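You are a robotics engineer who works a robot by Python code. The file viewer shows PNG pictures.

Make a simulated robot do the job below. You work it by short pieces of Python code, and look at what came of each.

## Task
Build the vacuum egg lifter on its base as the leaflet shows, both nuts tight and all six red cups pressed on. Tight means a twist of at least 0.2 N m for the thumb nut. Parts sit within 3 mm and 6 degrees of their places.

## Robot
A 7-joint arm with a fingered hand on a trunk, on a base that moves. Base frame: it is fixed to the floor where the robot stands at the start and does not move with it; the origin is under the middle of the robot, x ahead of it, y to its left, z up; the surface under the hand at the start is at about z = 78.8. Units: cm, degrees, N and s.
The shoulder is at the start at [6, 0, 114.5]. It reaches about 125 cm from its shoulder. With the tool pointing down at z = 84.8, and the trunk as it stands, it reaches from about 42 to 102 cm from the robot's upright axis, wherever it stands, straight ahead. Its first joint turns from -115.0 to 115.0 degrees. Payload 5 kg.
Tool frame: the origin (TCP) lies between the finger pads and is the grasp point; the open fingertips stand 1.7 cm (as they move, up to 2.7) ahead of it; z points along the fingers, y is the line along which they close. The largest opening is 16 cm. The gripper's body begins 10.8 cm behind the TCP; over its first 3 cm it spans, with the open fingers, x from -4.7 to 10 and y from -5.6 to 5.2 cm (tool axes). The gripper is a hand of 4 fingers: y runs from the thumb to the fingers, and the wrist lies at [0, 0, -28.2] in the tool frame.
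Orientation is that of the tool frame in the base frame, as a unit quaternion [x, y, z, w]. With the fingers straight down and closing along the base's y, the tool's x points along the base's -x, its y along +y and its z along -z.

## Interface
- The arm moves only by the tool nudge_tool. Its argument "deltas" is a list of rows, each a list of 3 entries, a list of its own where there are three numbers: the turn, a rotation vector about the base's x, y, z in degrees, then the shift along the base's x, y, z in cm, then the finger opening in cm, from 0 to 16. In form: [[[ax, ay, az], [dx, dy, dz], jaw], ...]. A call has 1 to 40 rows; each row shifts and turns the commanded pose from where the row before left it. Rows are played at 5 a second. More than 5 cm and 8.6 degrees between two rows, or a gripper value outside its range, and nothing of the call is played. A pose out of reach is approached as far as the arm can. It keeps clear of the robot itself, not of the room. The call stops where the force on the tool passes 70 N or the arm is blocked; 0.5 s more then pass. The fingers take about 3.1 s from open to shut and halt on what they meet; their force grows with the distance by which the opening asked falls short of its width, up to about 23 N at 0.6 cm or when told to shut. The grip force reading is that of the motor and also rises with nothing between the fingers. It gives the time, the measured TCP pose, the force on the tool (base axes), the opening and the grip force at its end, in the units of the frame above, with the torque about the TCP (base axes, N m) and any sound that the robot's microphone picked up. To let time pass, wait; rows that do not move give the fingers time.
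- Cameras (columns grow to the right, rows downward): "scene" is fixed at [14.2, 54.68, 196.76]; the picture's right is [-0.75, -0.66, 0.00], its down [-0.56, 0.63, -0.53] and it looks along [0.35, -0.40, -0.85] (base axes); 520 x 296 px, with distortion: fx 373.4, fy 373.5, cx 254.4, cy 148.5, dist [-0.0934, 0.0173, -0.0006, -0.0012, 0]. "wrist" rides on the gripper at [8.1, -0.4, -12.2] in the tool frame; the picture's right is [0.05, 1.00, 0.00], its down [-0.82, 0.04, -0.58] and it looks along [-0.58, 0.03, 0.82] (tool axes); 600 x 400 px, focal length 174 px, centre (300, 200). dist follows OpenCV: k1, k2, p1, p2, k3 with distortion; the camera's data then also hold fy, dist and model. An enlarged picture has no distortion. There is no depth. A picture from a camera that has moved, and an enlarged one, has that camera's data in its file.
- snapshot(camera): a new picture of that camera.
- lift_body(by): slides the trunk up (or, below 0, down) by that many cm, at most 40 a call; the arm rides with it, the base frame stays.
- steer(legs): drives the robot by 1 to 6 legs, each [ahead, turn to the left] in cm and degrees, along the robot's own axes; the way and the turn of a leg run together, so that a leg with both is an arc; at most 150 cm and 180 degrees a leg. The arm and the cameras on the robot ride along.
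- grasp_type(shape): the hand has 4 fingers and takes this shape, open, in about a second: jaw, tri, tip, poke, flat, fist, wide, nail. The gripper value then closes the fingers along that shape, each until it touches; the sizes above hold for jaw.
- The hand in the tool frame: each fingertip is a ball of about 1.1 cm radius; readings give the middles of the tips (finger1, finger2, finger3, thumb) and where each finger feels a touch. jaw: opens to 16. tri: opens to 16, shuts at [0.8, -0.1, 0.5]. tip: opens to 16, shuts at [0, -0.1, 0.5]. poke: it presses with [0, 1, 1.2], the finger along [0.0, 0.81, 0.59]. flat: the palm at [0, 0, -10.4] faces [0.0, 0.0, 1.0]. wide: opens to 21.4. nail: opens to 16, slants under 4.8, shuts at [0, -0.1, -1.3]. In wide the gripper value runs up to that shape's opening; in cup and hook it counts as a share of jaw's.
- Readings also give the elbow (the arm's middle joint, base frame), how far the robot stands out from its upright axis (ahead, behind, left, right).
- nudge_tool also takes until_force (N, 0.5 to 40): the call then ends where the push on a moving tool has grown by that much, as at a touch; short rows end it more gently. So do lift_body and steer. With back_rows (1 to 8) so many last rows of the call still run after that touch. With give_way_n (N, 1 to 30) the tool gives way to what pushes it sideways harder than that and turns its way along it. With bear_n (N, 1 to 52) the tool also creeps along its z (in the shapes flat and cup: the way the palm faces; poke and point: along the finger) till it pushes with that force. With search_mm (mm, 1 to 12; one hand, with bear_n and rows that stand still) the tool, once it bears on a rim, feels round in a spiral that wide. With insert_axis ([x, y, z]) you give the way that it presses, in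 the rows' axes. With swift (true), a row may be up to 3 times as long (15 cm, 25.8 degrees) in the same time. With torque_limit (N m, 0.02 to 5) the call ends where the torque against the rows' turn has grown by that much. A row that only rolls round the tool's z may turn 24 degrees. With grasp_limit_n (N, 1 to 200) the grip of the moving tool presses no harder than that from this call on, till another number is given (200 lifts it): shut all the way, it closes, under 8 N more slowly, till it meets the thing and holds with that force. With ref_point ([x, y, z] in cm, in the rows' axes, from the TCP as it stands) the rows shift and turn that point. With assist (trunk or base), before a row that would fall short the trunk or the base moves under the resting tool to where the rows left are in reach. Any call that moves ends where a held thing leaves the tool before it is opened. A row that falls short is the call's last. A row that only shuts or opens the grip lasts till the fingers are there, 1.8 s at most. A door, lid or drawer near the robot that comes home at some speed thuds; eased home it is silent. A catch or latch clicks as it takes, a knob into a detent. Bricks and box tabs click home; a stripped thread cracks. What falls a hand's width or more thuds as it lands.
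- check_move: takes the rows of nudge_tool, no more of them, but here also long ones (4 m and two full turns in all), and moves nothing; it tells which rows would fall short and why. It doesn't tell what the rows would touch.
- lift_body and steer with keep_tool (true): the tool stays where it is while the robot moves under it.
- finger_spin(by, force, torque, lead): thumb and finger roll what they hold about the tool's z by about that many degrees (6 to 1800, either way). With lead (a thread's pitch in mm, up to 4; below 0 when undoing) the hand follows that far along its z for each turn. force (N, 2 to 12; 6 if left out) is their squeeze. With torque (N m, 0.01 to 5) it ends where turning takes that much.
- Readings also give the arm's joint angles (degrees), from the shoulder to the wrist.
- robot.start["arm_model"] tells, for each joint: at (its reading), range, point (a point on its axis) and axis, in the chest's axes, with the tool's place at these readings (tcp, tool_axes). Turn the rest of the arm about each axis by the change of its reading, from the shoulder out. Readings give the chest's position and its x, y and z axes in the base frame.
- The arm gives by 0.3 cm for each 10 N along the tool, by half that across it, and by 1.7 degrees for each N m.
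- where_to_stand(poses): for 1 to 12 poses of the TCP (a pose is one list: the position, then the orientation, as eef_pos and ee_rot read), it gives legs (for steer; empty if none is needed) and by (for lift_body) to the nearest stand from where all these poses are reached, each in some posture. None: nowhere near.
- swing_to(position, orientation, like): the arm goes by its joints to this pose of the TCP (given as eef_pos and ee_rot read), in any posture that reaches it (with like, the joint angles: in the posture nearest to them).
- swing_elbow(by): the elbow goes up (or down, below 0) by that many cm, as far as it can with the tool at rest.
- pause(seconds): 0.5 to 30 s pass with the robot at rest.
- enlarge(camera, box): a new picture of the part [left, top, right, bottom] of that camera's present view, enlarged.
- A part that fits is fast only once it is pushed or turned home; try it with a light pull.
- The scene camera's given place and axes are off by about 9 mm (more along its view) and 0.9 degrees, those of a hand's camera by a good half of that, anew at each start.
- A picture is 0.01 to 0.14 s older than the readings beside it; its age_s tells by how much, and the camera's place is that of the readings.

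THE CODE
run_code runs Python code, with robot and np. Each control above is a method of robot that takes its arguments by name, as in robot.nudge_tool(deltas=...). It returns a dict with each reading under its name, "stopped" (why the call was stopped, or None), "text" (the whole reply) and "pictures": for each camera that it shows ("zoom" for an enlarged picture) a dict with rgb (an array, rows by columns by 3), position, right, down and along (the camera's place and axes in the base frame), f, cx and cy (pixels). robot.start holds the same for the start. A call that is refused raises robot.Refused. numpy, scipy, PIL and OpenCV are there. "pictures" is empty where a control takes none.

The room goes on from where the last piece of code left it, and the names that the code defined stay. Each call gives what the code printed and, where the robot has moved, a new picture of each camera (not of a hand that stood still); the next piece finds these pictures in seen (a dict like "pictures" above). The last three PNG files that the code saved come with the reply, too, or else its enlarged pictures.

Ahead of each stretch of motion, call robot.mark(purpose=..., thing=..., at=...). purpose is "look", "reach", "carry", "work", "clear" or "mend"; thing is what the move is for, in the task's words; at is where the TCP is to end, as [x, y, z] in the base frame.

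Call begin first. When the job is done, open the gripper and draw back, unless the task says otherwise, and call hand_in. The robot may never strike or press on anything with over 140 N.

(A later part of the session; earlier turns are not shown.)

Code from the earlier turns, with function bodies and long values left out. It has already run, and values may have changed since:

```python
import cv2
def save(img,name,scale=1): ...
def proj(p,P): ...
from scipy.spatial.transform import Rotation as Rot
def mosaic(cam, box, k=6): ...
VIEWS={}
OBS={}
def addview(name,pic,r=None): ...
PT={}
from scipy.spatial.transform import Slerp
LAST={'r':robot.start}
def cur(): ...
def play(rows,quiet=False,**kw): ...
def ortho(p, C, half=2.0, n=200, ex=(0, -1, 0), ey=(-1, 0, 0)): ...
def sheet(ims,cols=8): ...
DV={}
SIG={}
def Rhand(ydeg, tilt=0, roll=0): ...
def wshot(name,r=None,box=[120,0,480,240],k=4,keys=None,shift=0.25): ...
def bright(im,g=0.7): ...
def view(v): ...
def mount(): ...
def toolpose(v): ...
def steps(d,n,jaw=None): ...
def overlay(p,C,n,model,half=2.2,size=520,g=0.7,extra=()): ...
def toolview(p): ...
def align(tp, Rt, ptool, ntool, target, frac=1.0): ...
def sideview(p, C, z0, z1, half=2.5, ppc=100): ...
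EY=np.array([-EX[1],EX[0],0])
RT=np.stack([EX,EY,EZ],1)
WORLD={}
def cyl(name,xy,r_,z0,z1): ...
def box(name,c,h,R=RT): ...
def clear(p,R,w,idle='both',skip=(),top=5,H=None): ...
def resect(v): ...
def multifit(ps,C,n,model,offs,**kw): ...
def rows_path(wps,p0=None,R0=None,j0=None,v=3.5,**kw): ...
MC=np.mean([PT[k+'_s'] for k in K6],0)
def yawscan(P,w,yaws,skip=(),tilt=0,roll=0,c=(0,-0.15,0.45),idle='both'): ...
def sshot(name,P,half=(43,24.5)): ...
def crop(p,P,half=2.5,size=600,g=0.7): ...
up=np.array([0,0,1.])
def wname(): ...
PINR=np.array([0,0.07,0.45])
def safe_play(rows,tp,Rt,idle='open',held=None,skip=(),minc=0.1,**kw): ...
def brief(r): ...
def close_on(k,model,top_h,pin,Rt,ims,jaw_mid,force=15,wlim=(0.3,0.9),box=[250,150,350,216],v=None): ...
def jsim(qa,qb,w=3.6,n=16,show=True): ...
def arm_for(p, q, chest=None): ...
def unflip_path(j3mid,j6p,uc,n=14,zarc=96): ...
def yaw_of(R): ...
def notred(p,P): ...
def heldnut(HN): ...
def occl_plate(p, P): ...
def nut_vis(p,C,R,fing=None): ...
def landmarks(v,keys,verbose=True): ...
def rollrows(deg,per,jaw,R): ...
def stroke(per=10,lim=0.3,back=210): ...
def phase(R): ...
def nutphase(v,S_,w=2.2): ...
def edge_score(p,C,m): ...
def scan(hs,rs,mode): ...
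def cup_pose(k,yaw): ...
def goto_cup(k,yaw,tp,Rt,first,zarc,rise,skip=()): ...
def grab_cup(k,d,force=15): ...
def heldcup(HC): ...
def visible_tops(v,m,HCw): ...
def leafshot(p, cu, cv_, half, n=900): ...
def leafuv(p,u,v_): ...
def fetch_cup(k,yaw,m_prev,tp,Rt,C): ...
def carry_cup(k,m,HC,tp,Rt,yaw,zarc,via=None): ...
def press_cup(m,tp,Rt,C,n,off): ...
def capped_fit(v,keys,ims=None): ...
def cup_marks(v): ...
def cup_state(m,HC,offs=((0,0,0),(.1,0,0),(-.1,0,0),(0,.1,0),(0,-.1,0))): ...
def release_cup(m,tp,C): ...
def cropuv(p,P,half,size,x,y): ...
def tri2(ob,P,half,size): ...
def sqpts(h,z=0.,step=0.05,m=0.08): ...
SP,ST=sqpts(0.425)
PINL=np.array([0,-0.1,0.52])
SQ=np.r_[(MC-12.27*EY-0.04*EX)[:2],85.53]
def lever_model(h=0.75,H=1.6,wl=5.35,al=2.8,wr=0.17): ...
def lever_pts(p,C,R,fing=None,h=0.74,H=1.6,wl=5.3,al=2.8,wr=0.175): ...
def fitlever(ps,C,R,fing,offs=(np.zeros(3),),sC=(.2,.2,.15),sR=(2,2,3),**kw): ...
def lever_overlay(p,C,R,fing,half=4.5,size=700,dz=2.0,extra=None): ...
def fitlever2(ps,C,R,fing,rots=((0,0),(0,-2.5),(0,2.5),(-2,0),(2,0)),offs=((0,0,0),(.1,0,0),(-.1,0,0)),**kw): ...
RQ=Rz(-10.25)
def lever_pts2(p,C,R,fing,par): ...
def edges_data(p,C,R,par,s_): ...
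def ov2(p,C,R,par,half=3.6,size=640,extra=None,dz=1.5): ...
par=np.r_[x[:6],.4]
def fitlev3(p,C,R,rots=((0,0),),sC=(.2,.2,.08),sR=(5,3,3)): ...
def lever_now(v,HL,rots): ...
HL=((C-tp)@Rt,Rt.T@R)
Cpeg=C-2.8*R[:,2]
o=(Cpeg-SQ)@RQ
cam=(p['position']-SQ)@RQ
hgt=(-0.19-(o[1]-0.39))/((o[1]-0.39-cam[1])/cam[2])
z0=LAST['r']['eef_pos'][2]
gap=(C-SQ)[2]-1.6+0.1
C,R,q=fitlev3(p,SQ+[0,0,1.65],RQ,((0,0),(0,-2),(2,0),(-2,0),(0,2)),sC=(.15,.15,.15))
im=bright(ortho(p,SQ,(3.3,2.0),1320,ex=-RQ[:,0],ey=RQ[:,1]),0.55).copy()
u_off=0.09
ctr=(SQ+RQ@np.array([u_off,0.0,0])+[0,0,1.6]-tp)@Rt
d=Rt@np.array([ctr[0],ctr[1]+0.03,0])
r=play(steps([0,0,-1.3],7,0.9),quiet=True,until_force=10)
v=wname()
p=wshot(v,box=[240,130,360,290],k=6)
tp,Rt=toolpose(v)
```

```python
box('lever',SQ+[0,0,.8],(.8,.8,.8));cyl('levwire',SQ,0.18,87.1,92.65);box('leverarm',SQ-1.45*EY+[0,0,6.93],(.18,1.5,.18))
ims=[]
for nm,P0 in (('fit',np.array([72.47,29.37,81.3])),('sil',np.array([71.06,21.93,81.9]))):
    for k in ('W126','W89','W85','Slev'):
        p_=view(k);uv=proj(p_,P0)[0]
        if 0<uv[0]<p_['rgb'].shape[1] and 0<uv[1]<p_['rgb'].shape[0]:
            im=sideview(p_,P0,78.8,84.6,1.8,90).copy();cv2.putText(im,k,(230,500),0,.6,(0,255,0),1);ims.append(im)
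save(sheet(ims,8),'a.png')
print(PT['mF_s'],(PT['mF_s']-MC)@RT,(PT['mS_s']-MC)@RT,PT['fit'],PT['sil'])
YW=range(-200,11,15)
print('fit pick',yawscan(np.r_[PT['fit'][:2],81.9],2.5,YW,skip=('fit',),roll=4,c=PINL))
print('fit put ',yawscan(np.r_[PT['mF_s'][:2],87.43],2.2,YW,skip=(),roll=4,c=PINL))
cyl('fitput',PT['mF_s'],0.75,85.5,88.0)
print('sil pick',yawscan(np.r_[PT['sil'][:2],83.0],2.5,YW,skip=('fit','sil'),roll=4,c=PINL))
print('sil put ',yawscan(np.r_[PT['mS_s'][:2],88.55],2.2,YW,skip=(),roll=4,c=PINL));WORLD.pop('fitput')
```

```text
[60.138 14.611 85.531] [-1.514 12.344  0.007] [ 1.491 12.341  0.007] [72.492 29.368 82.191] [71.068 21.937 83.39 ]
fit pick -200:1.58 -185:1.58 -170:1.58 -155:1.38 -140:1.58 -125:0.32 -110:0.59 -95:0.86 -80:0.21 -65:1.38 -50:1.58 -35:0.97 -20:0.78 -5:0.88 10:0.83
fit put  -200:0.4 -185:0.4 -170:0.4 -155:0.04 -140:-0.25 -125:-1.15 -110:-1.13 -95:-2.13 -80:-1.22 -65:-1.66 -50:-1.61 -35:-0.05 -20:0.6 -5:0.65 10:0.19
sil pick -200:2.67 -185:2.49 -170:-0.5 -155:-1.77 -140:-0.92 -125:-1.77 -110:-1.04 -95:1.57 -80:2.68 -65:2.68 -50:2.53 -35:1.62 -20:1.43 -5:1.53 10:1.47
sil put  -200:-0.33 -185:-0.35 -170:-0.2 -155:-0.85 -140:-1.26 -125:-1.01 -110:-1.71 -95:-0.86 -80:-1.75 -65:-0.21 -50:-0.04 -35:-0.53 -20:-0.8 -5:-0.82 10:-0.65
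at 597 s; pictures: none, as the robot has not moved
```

```python
print(len(ims),[i.shape for i in ims])
save(sheet(ims,4),'c.png')
cyl('fitput',PT['mF_s'],0.72,85.5,88.0)
for yw in (-235,-225,-190,-170,-145,-60,-52,-45):
    for z,w in ((88.55,1.8),(88.8,1.8)):
        R_=Rhand(yw,0,4);print(yw,z,clear(np.r_[PT['mS_s'][:2],z]-R_@PINL,R_,w,'both',top=4))
WORLD.pop('fitput')
```

```text
8 [(522, 324, 3), (522, 324, 3), (522, 324, 3), (522, 324, 3), (522, 324, 3), (522, 324, 3), (522, 324, 3), (522, 324, 3)]
-235 88.55 [(0.2, 'thumbtip', 'plate'), (0.48, 'fingertip', 'fitput'), (0.94, 'thumbtip', 'nutL'), (1.53, 'thumbtip', 'man')]
-235 88.8 [(0.44, 'thumbtip', 'plate'), (0.6, 'fingertip', 'fitput'), (0.94, 'thumbtip', 'nutL'), (1.78, 'thumbtip', 'man')]
-225 88.55 [(0.21, 'fingertip', 'fitput'), (0.29, 'thumbtip', 'plate'), (1.28, 'thumbtip', 'nutL'), (1.53, 'thumbtip', 'man')]
-225 88.8 [(0.36, 'fingertip', 'fitput'), (0.51, 'thumbtip', 'plate'), (1.28, 'thumbtip', 'nutL'), (1.78, 'thumbtip', 'man')]
-190 88.55 [(-0.27, 'fingertip', 'fitput'), (1.15, 'fingertip', 'nutL'), (1.21, 'thumbtip', 'plate'), (1.6, 'thumbtip', 'man')]
-190 88.8 [(-0.05, 'fingertip', 'fitput'), (1.15, 'fingertip', 'nutL'), (1.31, 'thumbtip', 'plate'), (1.78, 'fingertip', 'plate')]
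-170 88.55 [(-0.1, 'fingertip', 'fitput'), (0.45, 'fingertip', 'nutL'), (1.02, 'idle1', 'cup_m4'), (1.19, 'fingertip', 'plate')]
-170 88.8 [(0.08, 'fingertip', 'fitput'), (0.52, 'fingertip', 'nutL'), (1.1, 'idle1', 'cup_m4'), (1.39, 'fingertip', 'plate')]
-145 88.55 [(-1.48, 'idle1', 'cup_m4'), (-0.46, 'fingertip', 'nutL'), (-0.16, 'idle1', 'cupn_m4'), (0.18, 'idle1', 'st_m4_s')]
-145 88.8 [(-1.26, 'idle1', 'cup_m4'), (-0.31, 'fingertip', 'nutL'), (-0.01, 'idle1', 'cupn_m4'), (0.25, 'idle1', 'st_m4_s')]
-60 88.55 [(0.22, 'idle3', 'cup_m1'), (0.34, 'thumbtip', 'fitput'), (0.81, 'fingertip', 'plate'), (0.98, 'fingertip', 'nutL')]
-60 88.8 [(0.34, 'idle3', 'cup_m1'), (0.43, 'thumbtip', 'fitput'), (0.98, 'fingertip', 'nutL'), (1.05, 'fingertip', 'plate')]
-52 88.55 [(0.08, 'thumbtip', 'fitput'), (0.88, 'fingertip', 'plate'), (1.1, 'idle3', 'cup_m1'), (1.23, 'fingertip', 'nutL')]
-52 88.8 [(0.19, 'thumbtip', 'fitput'), (1.11, 'fingertip', 'plate'), (1.18, 'idle3', 'cup_m1'), (1.23, 'fingertip', 'nutL')]
-45 88.55 [(-0.14, 'thumbtip', 'fitput'), (0.96, 'fingertip', 'plate'), (1.45, 'fingertip', 'nutL'), (1.53, 'thumbtip', 'man')]
-45 88.8 [(-0.02, 'thumbtip', 'fitput'), (1.18, 'fingertip', 'plate'), (1.45, 'fingertip', 'nutL'), (1.78, 'thumbtip', 'man')]
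at 597 s; pictures: c.png
```

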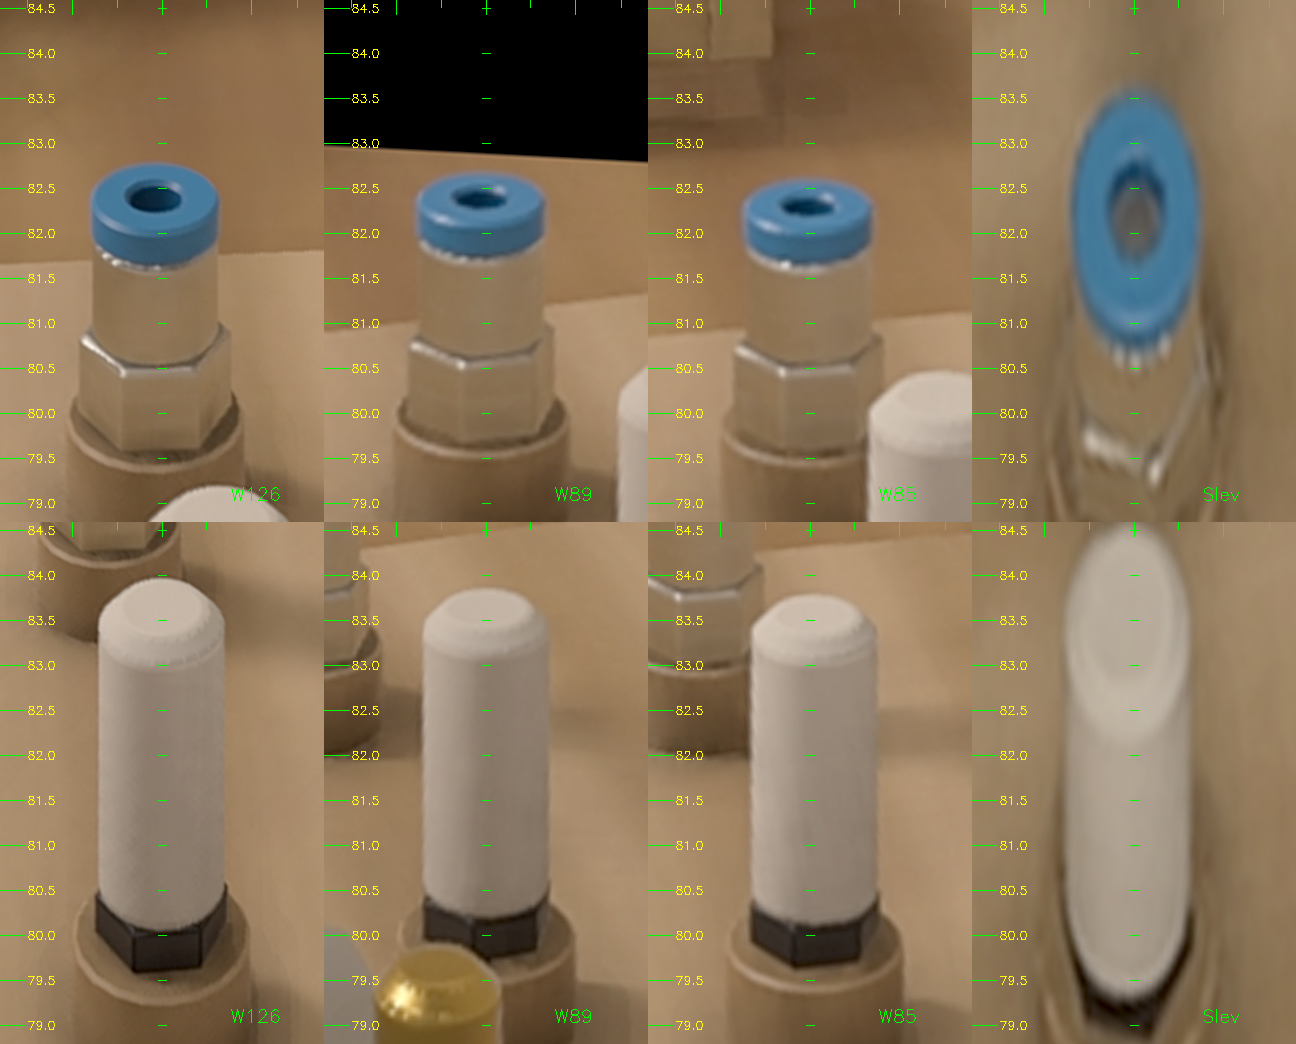

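```python
FIT=[('c',0,0.31,'all'),('c',-0.04,0.715,'all'),('c',-0.32,0.715,'front'),('s',-0.4,-1.35,0.69)]
SIL=[('c',0,0.45,'all'),('c',-0.22,0.7,'all'),('s',-0.35,-3.1,0.7)]
F0=np.array([72.47,29.37,82.35]);Rf=Rhand(-15,0,4.5);pf=F0-[0,0,0.62]-Rf@PINR;hov=pf+[0,0,2.0]
robot.mark(purpose='clear',thing='sensor with wire',at=(tp+[0,0,7.5]).round(1).tolist())
first=[[[0,0,0],[0,0,0],1.8],[[0,0,0],[0,0,0.15],2.6]];t1=tp+[0,0,.15]
W_=[(t1+[0,0,3.0],Rt,2.8,2.5),(t1+[0.1,0.8,7.2],Rt,2.8),(np.array([60,-2.0,96.5]),Rhand(-165,0,3),2.8),(np.array([65.5,12.0,96.5]),Rhand(-100,0,3),2.6),(np.array([70.5,25.0,92.0]),Rhand(-38,0,4),2.5),(hov+[0,-0.3,2.2],Rf,2.5),(hov,Rf,2.5,1.6)]
rows=first+rows_path(W_,p0=t1,R0=Rt,j0=2.6,v=3.8,w=8.0,round_=0.2)
robot.mark(purpose='reach',thing='blue-topped fitting',at=pf.round(1).tolist())
r=safe_play(rows,tp,Rt,'open',skip=('lever','man'),minc=0.1);brief(r);print(r['joint angles'])
v=wname();p=wshot(v,box=[250,130,350,230],k=6);tp,Rt=toolpose(v);s=sshot('S'+v[1:],tp)
C,n,q=multifit([p,s],F0,up,FIT,[np.array([a,b,0]) for a in (-.12,0,.12) for b in (-.12,0,.12)],sn=0.5,sC=(.3,.3,.08),ss=(4,3,2));print(C-F0,n,q,tp-hov)
save(sheet([overlay(p,C,n,FIT,2.8,600),overlay(s,C,n,FIT,3.5,600)]),'a.png')
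sa=mosaic('scene',[215,125,300,190]);addview('Sasm1',sa);save(bright(sa['rgb'],0.7),'b.png',2)
```

```text
30 [(0.48, ('fingertip', 'levwire'), 0), (0.52, ('thumbtip', 'plate'), 0), (0.56, ('thumbtip', 'levwire'), 0)] every row is in reach
{'t': 604.0, 'eef_pos': [72.4, 29.29, 84.05], 'wrist_force': [-0.1, 0.7, 0.2], 'width': 2.51, 'gripper_force': 0.0}
[-39.6, 48.6, -20.9, 95.7, 22.1, 36.1, 23.2]
[ 0.025 -0.002 -0.094] [-0.006 -0.008  1.   ] 0.6337448559670782 [ 0.056 -0.137 -0.094]
at 604 s; pictures: scene, wrist, a.png, b.png
```

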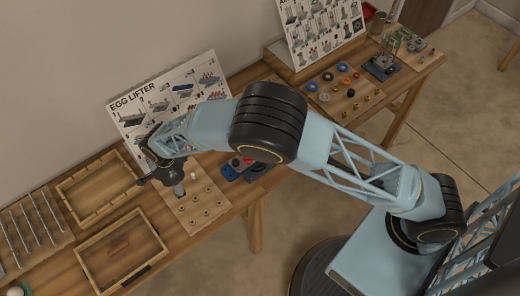

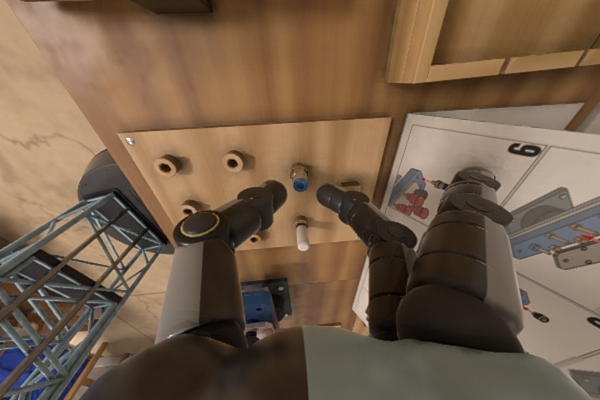

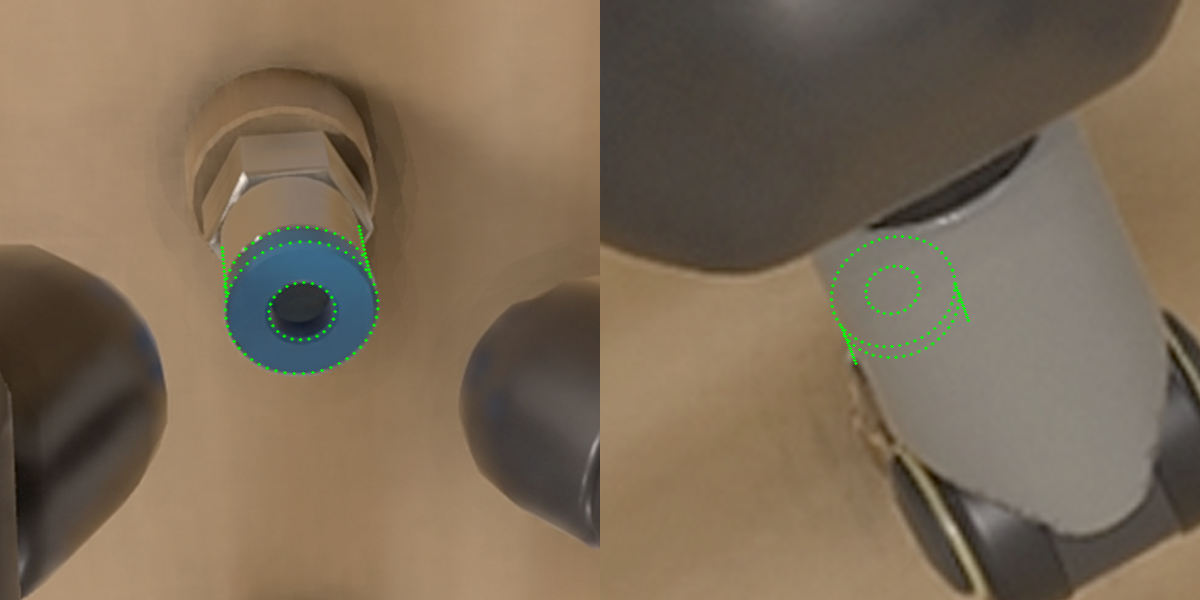

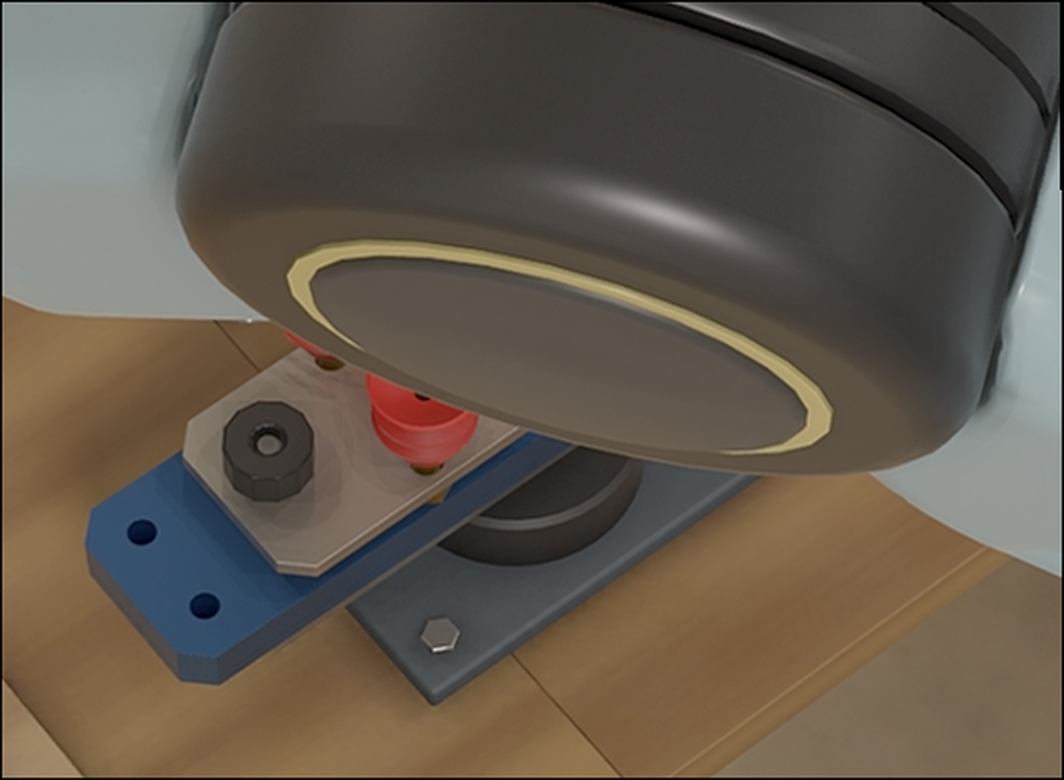

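```python
C,n,q=multifit(p,F0,up,FIT,[np.array([a,b,0]) for a in (-.12,0,.12) for b in (-.12,0,.12)],sn=0.3,sC=(.3,.3,.04),ss=(4,3,2));print(C-F0,q)
def pick_small(k,C,model,below,w0=2.5,force=15):
    tp,Rt=toolpose(v);d=C-[0,0,below]-Rt@PINR-tp
    r=play([[[0,0,0],[float(d[0]),float(d[1]),float(d[2]*0.45)],w0],[[0,0,0],[0,0,float(d[2]*0.37)],w0-0.15],[[0,0,0],[0,0,float(d[2]*0.18)],w0-0.4]],quiet=True);brief(r)
    ims=[];Ct=close_on(k,model,below,PINR,Rt,ims,1.9,force=force,wlim=(0.7,1.5))
    vv=wname();p=wshot(vv,box=[250,150,350,216],k=6);pt=toolview(VIEWS[vv])
    Ct,nt,q=multifit(pt,Ct,up@Rt,model,[np.array([a,b,0]) for a in (-.1,0,.1) for b in (-.1,0,.1)],sn=2,sC=(.2,.2,.04),ss=(3,2,2));print('in hand',Ct,nt,round(q,2));ims.append(overlay(pt,Ct,nt,model,2.2,380))
    return (Ct,nt),ims,vv
HF,ims,v=pick_small('fit',C,FIT,0.62);tp,Rt=toolpose(v)
robot.mark(purpose='carry',thing='blue-topped fitting',at=[60.1,14.6,87.7])
r=play([[[0,0,0],[0,0,z],0.0] for z in (0.3,0.6,0.9,0.8)],quiet=True);brief(r)
v=wname();p=wshot(v,box=[250,150,350,216],k=6);pt=toolview(VIEWS[v]);tp,Rt=toolpose(v)
Ct,nt,q=multifit(pt,HF[0],HF[1],FIT,[np.array([a,b,0]) for a in (-.1,0,.1) for b in (-.1,0,.1)],sn=2,sC=(.2,.2,.04),ss=(3,2,2));print('in hand',Ct,nt,round(q,2),Rt@nt);HF=(Ct,nt)
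ims.append(overlay(pt,Ct,nt,FIT,2.6,760));save(sheet(ims),'a.png')
```

```text
[ 0.026  0.003 -0.085] 0.8264462809917356
{'t': 605.0, 'eef_pos': [72.28, 29.42, 82.21], 'wrist_force': [0.2, 0.3, 0.5], 'width': 1.97, 'gripper_force': 0.0}
off in tool [-0.006 -0.055 -0.012] 0.76
{'t': 606.3, 'eef_pos': [72.32, 29.42, 82.2], 'wrist_force': [0.5, 0.0, -0.7], 'mean force': [0.51, -0.04, 0.08], 'width': 1.14, 'gripper_force': 15.7, 'touch': [None, [-0.01, 0.66, 0.57], None, [-0.13, -0.78, 0.28]]}
in hand [-0.122 -0.036 -0.167] [ 0.019  0.093 -0.996] 0.6
{'t': 607.7, 'eef_pos': [72.47, 29.59, 84.67], 'wrist_force': [0.1, 0.2, -0.5], 'width': 1.14, 'gripper_force': 15.5, 'touch': [None, [-0.02, 0.59, 0.52], None, [-0.12, -0.78, 0.3]]}
in hand [-0.126 -0.031 -0.16 ] [ 0.02   0.102 -0.995] 0.63 [0.032 0.009 0.999]
at 608 s; pictures: scene, wrist
```

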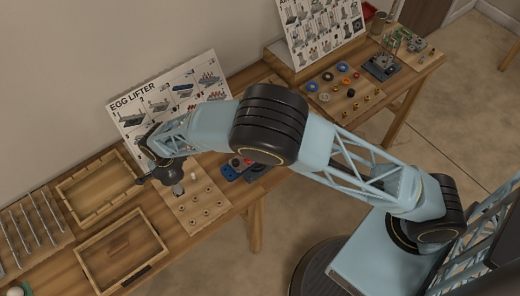

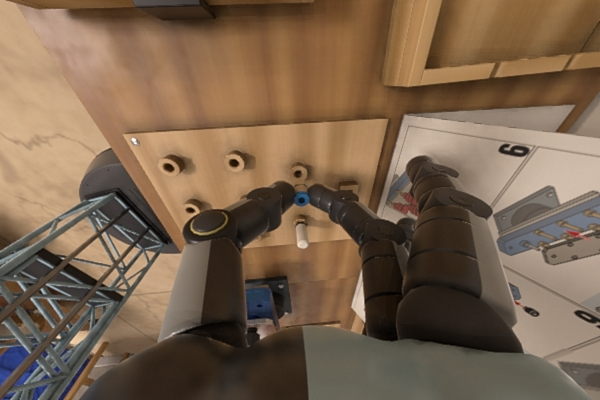

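```python
save(sheet([overlay(pt,Ct,nt,FIT,2.2,800,g=0.6),crop(pt,Ct-1.5*nt,2.2,800,g=0.6)]),'a.png')
```

```text
at 608 s; pictures: a.png
```

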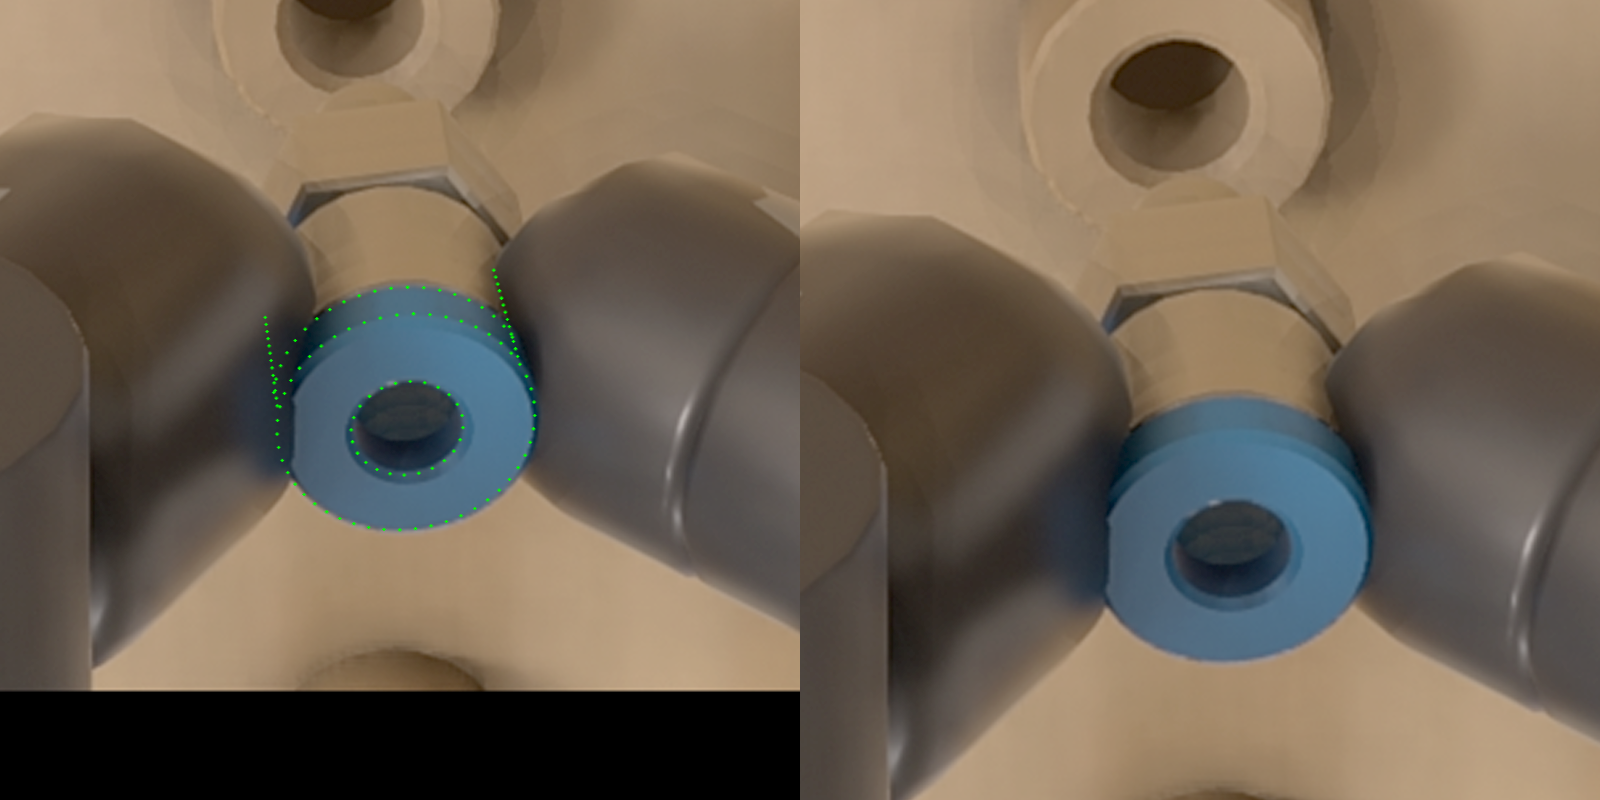

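```python
FITH=[('c',0,0.33,'all'),('c',-0.04,0.715,'all'),('c',-0.32,0.715,'front'),('c',-1.43,0.69,'front')]
Ct,nt,q=multifit(pt,Ct,nt,FITH,[np.zeros(3)],sn=2,sC=(.2,.2,.04),ss=(3,2,2));print(Ct,nt,q);HF=(Ct,nt)
cyl('fitsock',F0,1.0,78.8,80.0)
def carry_small(H,L,hole,yaw,tp,Rt,zarc,thing,r_=0.85):
    ph,Rh=align(tp,Rhand(yaw,0,5),H[0]-L*H[1],H[1],PT[hole]+[0,0,0.5]);sl_=Slerp([0,1],Rot.from_matrix([Rt,Rh]));d=ph-tp
    a=tp+d*0.08;a[2]=tp[2]+2.5;b=tp+d*0.45;b[2]=zarc;c=tp+d*0.88;c[2]=zarc-0.2
    rows=rows_path([(a,Rt,0.0,2.5),(b,sl_(.55).as_matrix(),0.0),(c,Rh,0.0),(ph+[0,0,0.6],Rh,0.0,2.0),(ph,Rh,0.0,1.0)],p0=tp,R0=Rt,v=3.4,round_=0.2)
    held=(1.2,[list(H[0]-H[1]*s_)+[r_] for s_ in np.linspace(0.7,L-1.8,3)]+[list(H[0]-H[1]*(L-0.4))+[0.4]])
    robot.mark(purpose='carry',thing=thing,at=(ph-[0,0,1.5]).round(1).tolist())
    r=safe_play(rows,tp,Rt,'both',held=held,minc=0.2);brief(r);return r
r=carry_small(HF,3.35,'mF_s',-15,tp,Rt,91.0,'blue-topped fitting')
v=wname();p=wshot(v,box=[250,140,350,216],k=6);tp,Rt=toolpose(v);s=sshot('S'+v[1:],tp)
def holes_in(v,keys,rad=0.42):
    p=view(v);out={}
    for k in keys:
        Cc,_,q=multifit(p,PT[k],up,[('c',0,rad,'all')],[np.array([a,b,0]) for a in (-.12,0,.12) for b in (-.12,0,.12)],sn=0.01,sC=(.3,.3,.002),ss=(4,3,2));print(k,np.round((Cc-PT[k])@RT,3),round(q,2));out[k]=(Cc,q)
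    return out
hs=holes_in(v,['mF_s','mS_s'])
C,n,q=multifit(p,tp+Rt@HF[0],Rt@HF[1],FITH,[np.zeros(3)],sn=2,sC=(.1,.1,.03),ss=(3,2,2));print((C-tp)@Rt,n@Rt,q,n,'peg-hole',(C-3.35*n-PT['mF_s'])@RT)
ex=[(PT['mF_s'],up,[('c',0,0.42,'all')]),(PT['mS_s'],up,[('c',0,0.42,'all')])]
M=FITH+[('c',-3.35,0.38,'front')]
save(sheet([overlay(p,C,n,M,3.0,900,g=0.6,extra=ex),overlay(s,C,n,M,4,900,g=0.6,extra=ex)]),'a.png')
```

```text
[-0.022 -0.027 -0.32 ] [-0.002  0.064 -0.998] 0.6581196581196581
10 [(0.51, ('held', 'man'), 9), (1.03, ('fingertip', 'nutL'), 9), (1.33, ('thumbtip', 'plate'), 9)] every row is in reach
{'t': 610.2, 'eef_pos': [60.01, 14.61, 89.28], 'wrist_force': [0.2, -0.4, -0.3], 'width': 1.14, 'gripper_force': 15.0, 'touch': [None, [0.03, 0.57, 0.48], None, [-0.02, -0.83, 0.32]]}
mF_s [ 0.118 -0.006  0.   ] 0.72
mS_s [ 0.128 -0.014  0.   ] 1.0
[ 0.027 -0.028 -0.408] [-0.     0.068 -0.998] 0.7043478260869566 [0.004 0.    1.   ] peg-hole [-0.069 -0.02   0.83 ]
at 610 s; pictures: scene, wrist, a.png
```

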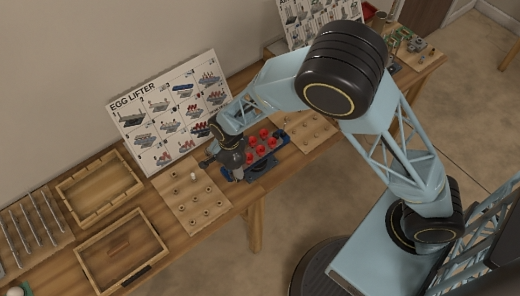

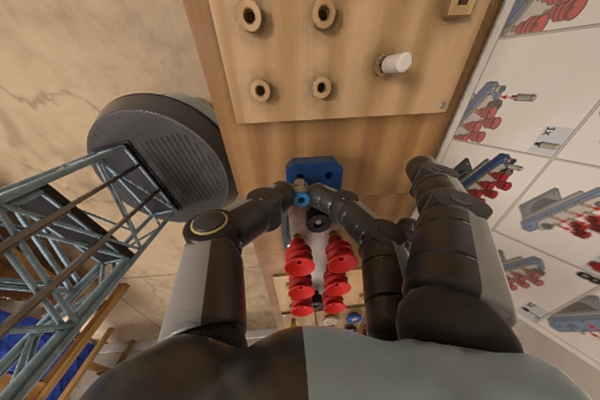

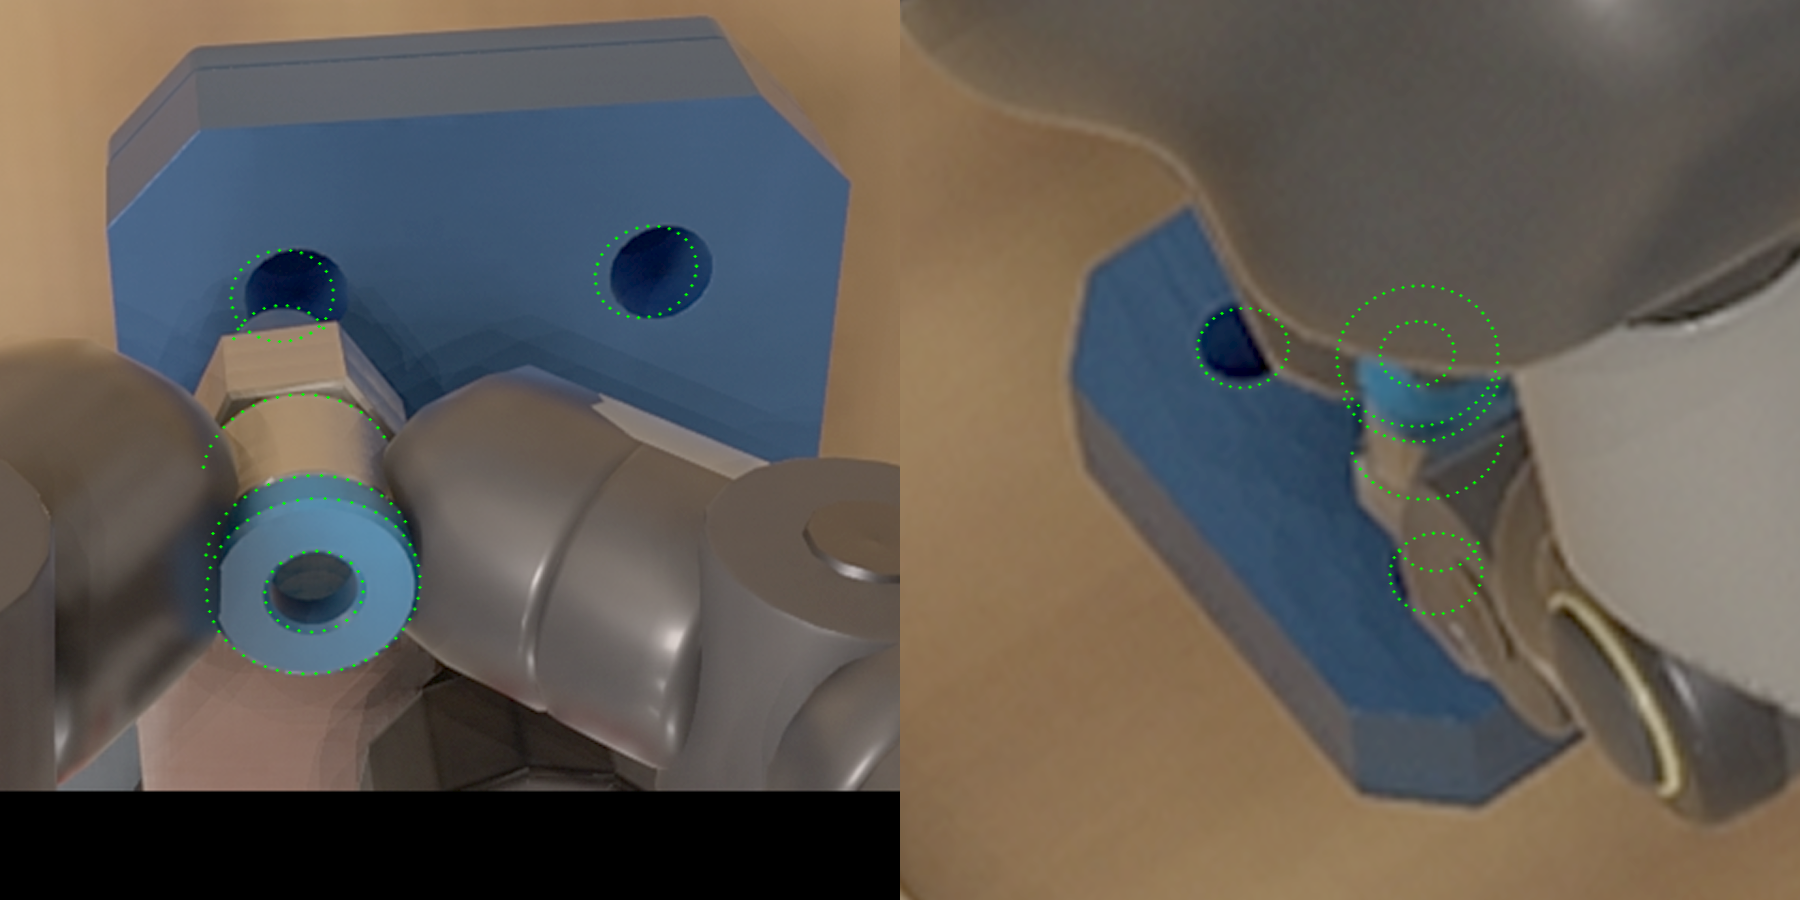

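```python
for k,(Cc,q) in hs.items(): OBS.setdefault(k,{})[v]=proj(view(v),Cc)[0];SIG[k,v]=1.0
resect(v);p=view(v);tp,Rt=toolpose(v);print(tp,DV[v])
ims=[]
for zt in (-0.1,-0.25,-0.4):
    pt=toolview(VIEWS[v]);Ct0=(C-toolpose(v)[0])@Rt
    t_,_=mount();C_prev=np.array([0.027,-0.028,-0.408]);Ct=t_+(C_prev-t_)*(zt-t_[2])/(C_prev[2]-t_[2])
    Cw=tp+Rt@Ct;n=Rt@np.array([0,0.068,-0.998]);print(zt,Ct,'peg-hole',(Cw-3.35*n-PT['mF_s'])@RT)
    ims.append(overlay(s,Cw,n,[('c',-0.04,0.715,'all'),('c',-0.32,0.715,'front'),('s',-0.4,-1.35,0.69)],1.8,600,g=0.7))
save(sheet(ims),'a.png')
```

```text
[60.011 14.584 89.289] [-0.108 -0.002  0.009  0.    -0.035 -0.009]
-0.1 [-0.188 -0.013 -0.1  ] peg-hole [-0.172 -0.237  0.507]
-0.25 [-0.083 -0.02  -0.25 ] peg-hole [-0.18  -0.131  0.656]
-0.4 [ 0.021 -0.028 -0.4  ] peg-hole [-0.187 -0.025  0.805]
at 610 s; pictures: a.png
```

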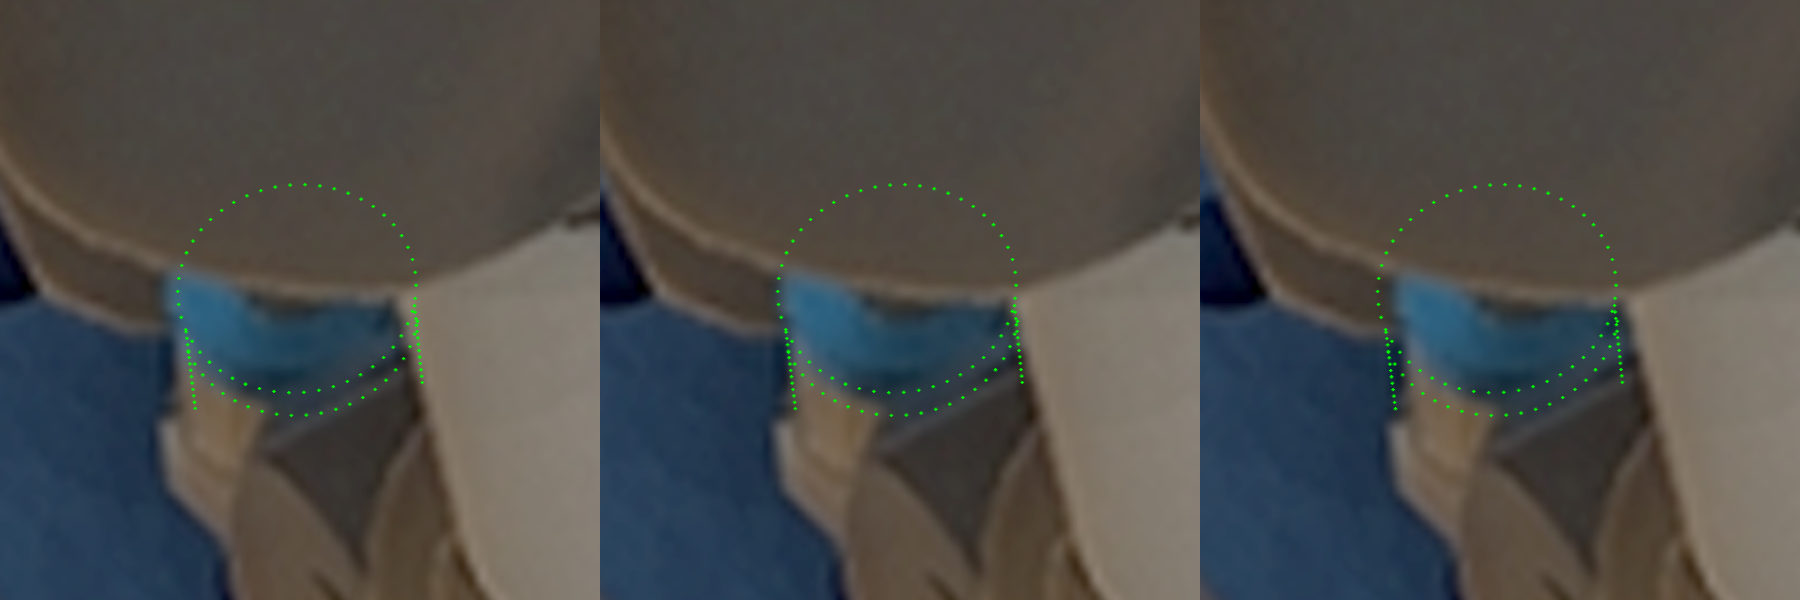

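```python
HF=(np.array([-0.1,-0.02,-0.23]),np.array([0,0.068,-0.998]))
d=RT@np.array([0.18,0.14,0]);z0=LAST['r']['eef_pos'][2]
robot.mark(purpose='work',thing='blue-topped fitting, into its hole',at=(tp+d-[0,0,1.65]).round(1).tolist())
r=play([[[0,0,0],[float(d[0]),float(d[1]),-0.2],0.0]]+steps([0,0,-1.2],6,0.0),quiet=True,until_force=3.0);brief(r);print('went',z0-r['eef_pos'][2])
if z0-r['eef_pos'][2]>1.1:
    r=play(steps([0,0,-1.0],7,0.0),quiet=True,until_force=10.0);brief(r);print('went',z0-r['eef_pos'][2])
v=wname();p=wshot(v,box=[250,140,350,216],k=6);hs=holes_in(v,['mS_s'])
for k,(Cc,q) in hs.items(): OBS.setdefault(k,{})[v]=proj(view(v),Cc)[0];SIG[k,v]=1.0
resect(v);p=view(v);tp,Rt=toolpose(v);s=sshot('S'+v[1:],tp);print(tp)
Cs=PT['mF_s']+[0,0,2.35]
save(sheet([overlay(p,Cs,up,FITH,3.0,800,g=0.6),overlay(s,Cs,up,FITH,4,800,g=0.6)]),'a.png')
```

```text
STOPPED: stopped in row 7: the force on the tool changed by as much as was asked; the commanded pose now lies on the row's line, as far along as the tool got
{'t': 612.0, 'eef_pos': [60.09, 14.59, 88.34], 'wrist_force': [0.3, -0.7, 0.9], 'width': 1.0, 'gripper_force': 15.1, 'touch': [None, [0.01, 0.63, 0.39], None, [-0.04, -0.76, 0.27]], 'stopped': "stopped in row 7: the force on the tool changed by as much as was asked; the commanded pose now lies on the row's line, as far along as the tool got"}
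went 0.9399999999999977
mS_s [ 0.075 -0.092  0.   ] 1.0
[60.212 14.709 88.334]
at 612 s; pictures: scene, wrist, a.png
```

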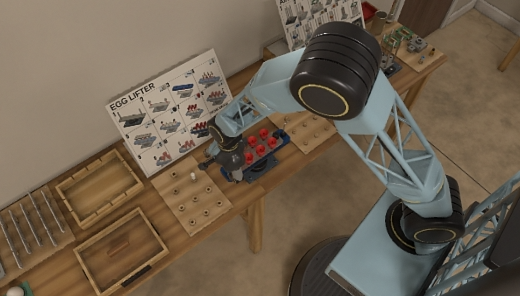

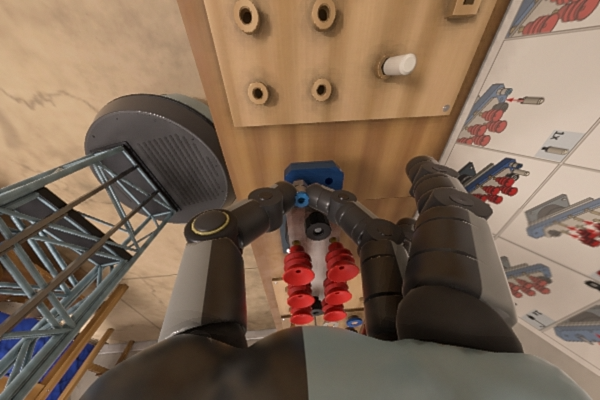

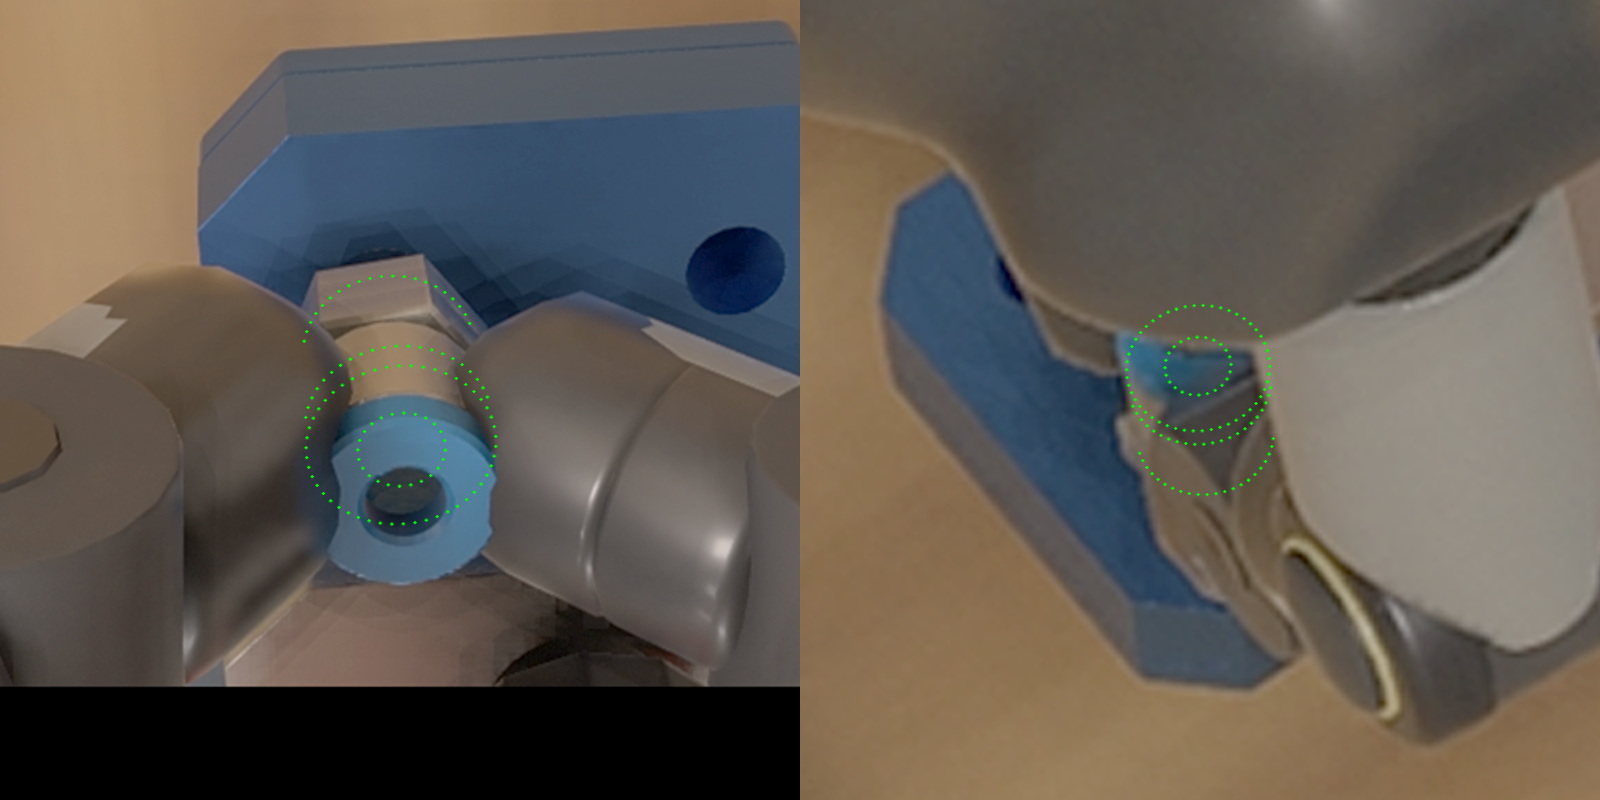

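```python
FITH=[('c',0,0.31,'all'),('c',-0.04,0.715,'all'),('c',-0.32,0.715,'front'),('c',-1.43,0.69,'front')]
for zt in (-0.2,-0.3,-0.4):
    C,n,q=multifit(p,tp+Rt@np.array([-0.1+(-0.23-zt)*0.7,-0.02,zt]),up,FITH,[np.array([a,b,0]) for a in (-.08,0,.08) for b in (-.08,0,.08)],sn=4,sC=(.2,.2,.002),ss=(3,2,2))
    print(zt,(C-tp)@Rt,n@Rt,round(q,2),'axis',n@RT,'top',(C-PT['mF_s'])@RT,'peg',(C-3.35*n-PT['mF_s'])@RT)
C,n,q=multifit(p,tp+Rt@np.array([-0.05,-0.02,-0.3]),up,FITH,[np.array([a,b,0]) for a in (-.08,0,.08) for b in (-.08,0,.08)],sn=4,sC=(.2,.2,.002),ss=(3,2,2))
ex=[(PT['mF_s'],up,[('c',0,0.42,'all')])]
save(sheet([overlay(p,C,n,FITH+[('c',-3.35,0.38,'front')],1.8,900,g=0.5,extra=ex),overlay(s,C,n,[('c',-0.04,0.715,'all'),('c',-0.32,0.715,'front'),('s',-0.4,-1.35,0.69)],1.8,900,g=0.6)]),'a.png')
```

```text
-0.2 [-0.136 -0.053 -0.202] [ 0.01   0.068 -0.998] 0.68 axis [0.006 0.012 1.   ] top [-0.022 -0.02   3.002] peg [-0.041 -0.06  -0.348]
-0.3 [-0.07  -0.07  -0.303] [-0.002  0.101 -0.995] 0.61 axis [ 0.037 -0.003  0.999] top [-0.039  0.048  3.101] peg [-0.164  0.057 -0.246]
-0.4 [-0.008 -0.073 -0.403] [ 0.003  0.099 -0.995] 0.6 axis [0.036 0.003 0.999] top [-0.043  0.111  3.201] peg [-0.163  0.101 -0.147]
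at 612 s; pictures: a.png
```

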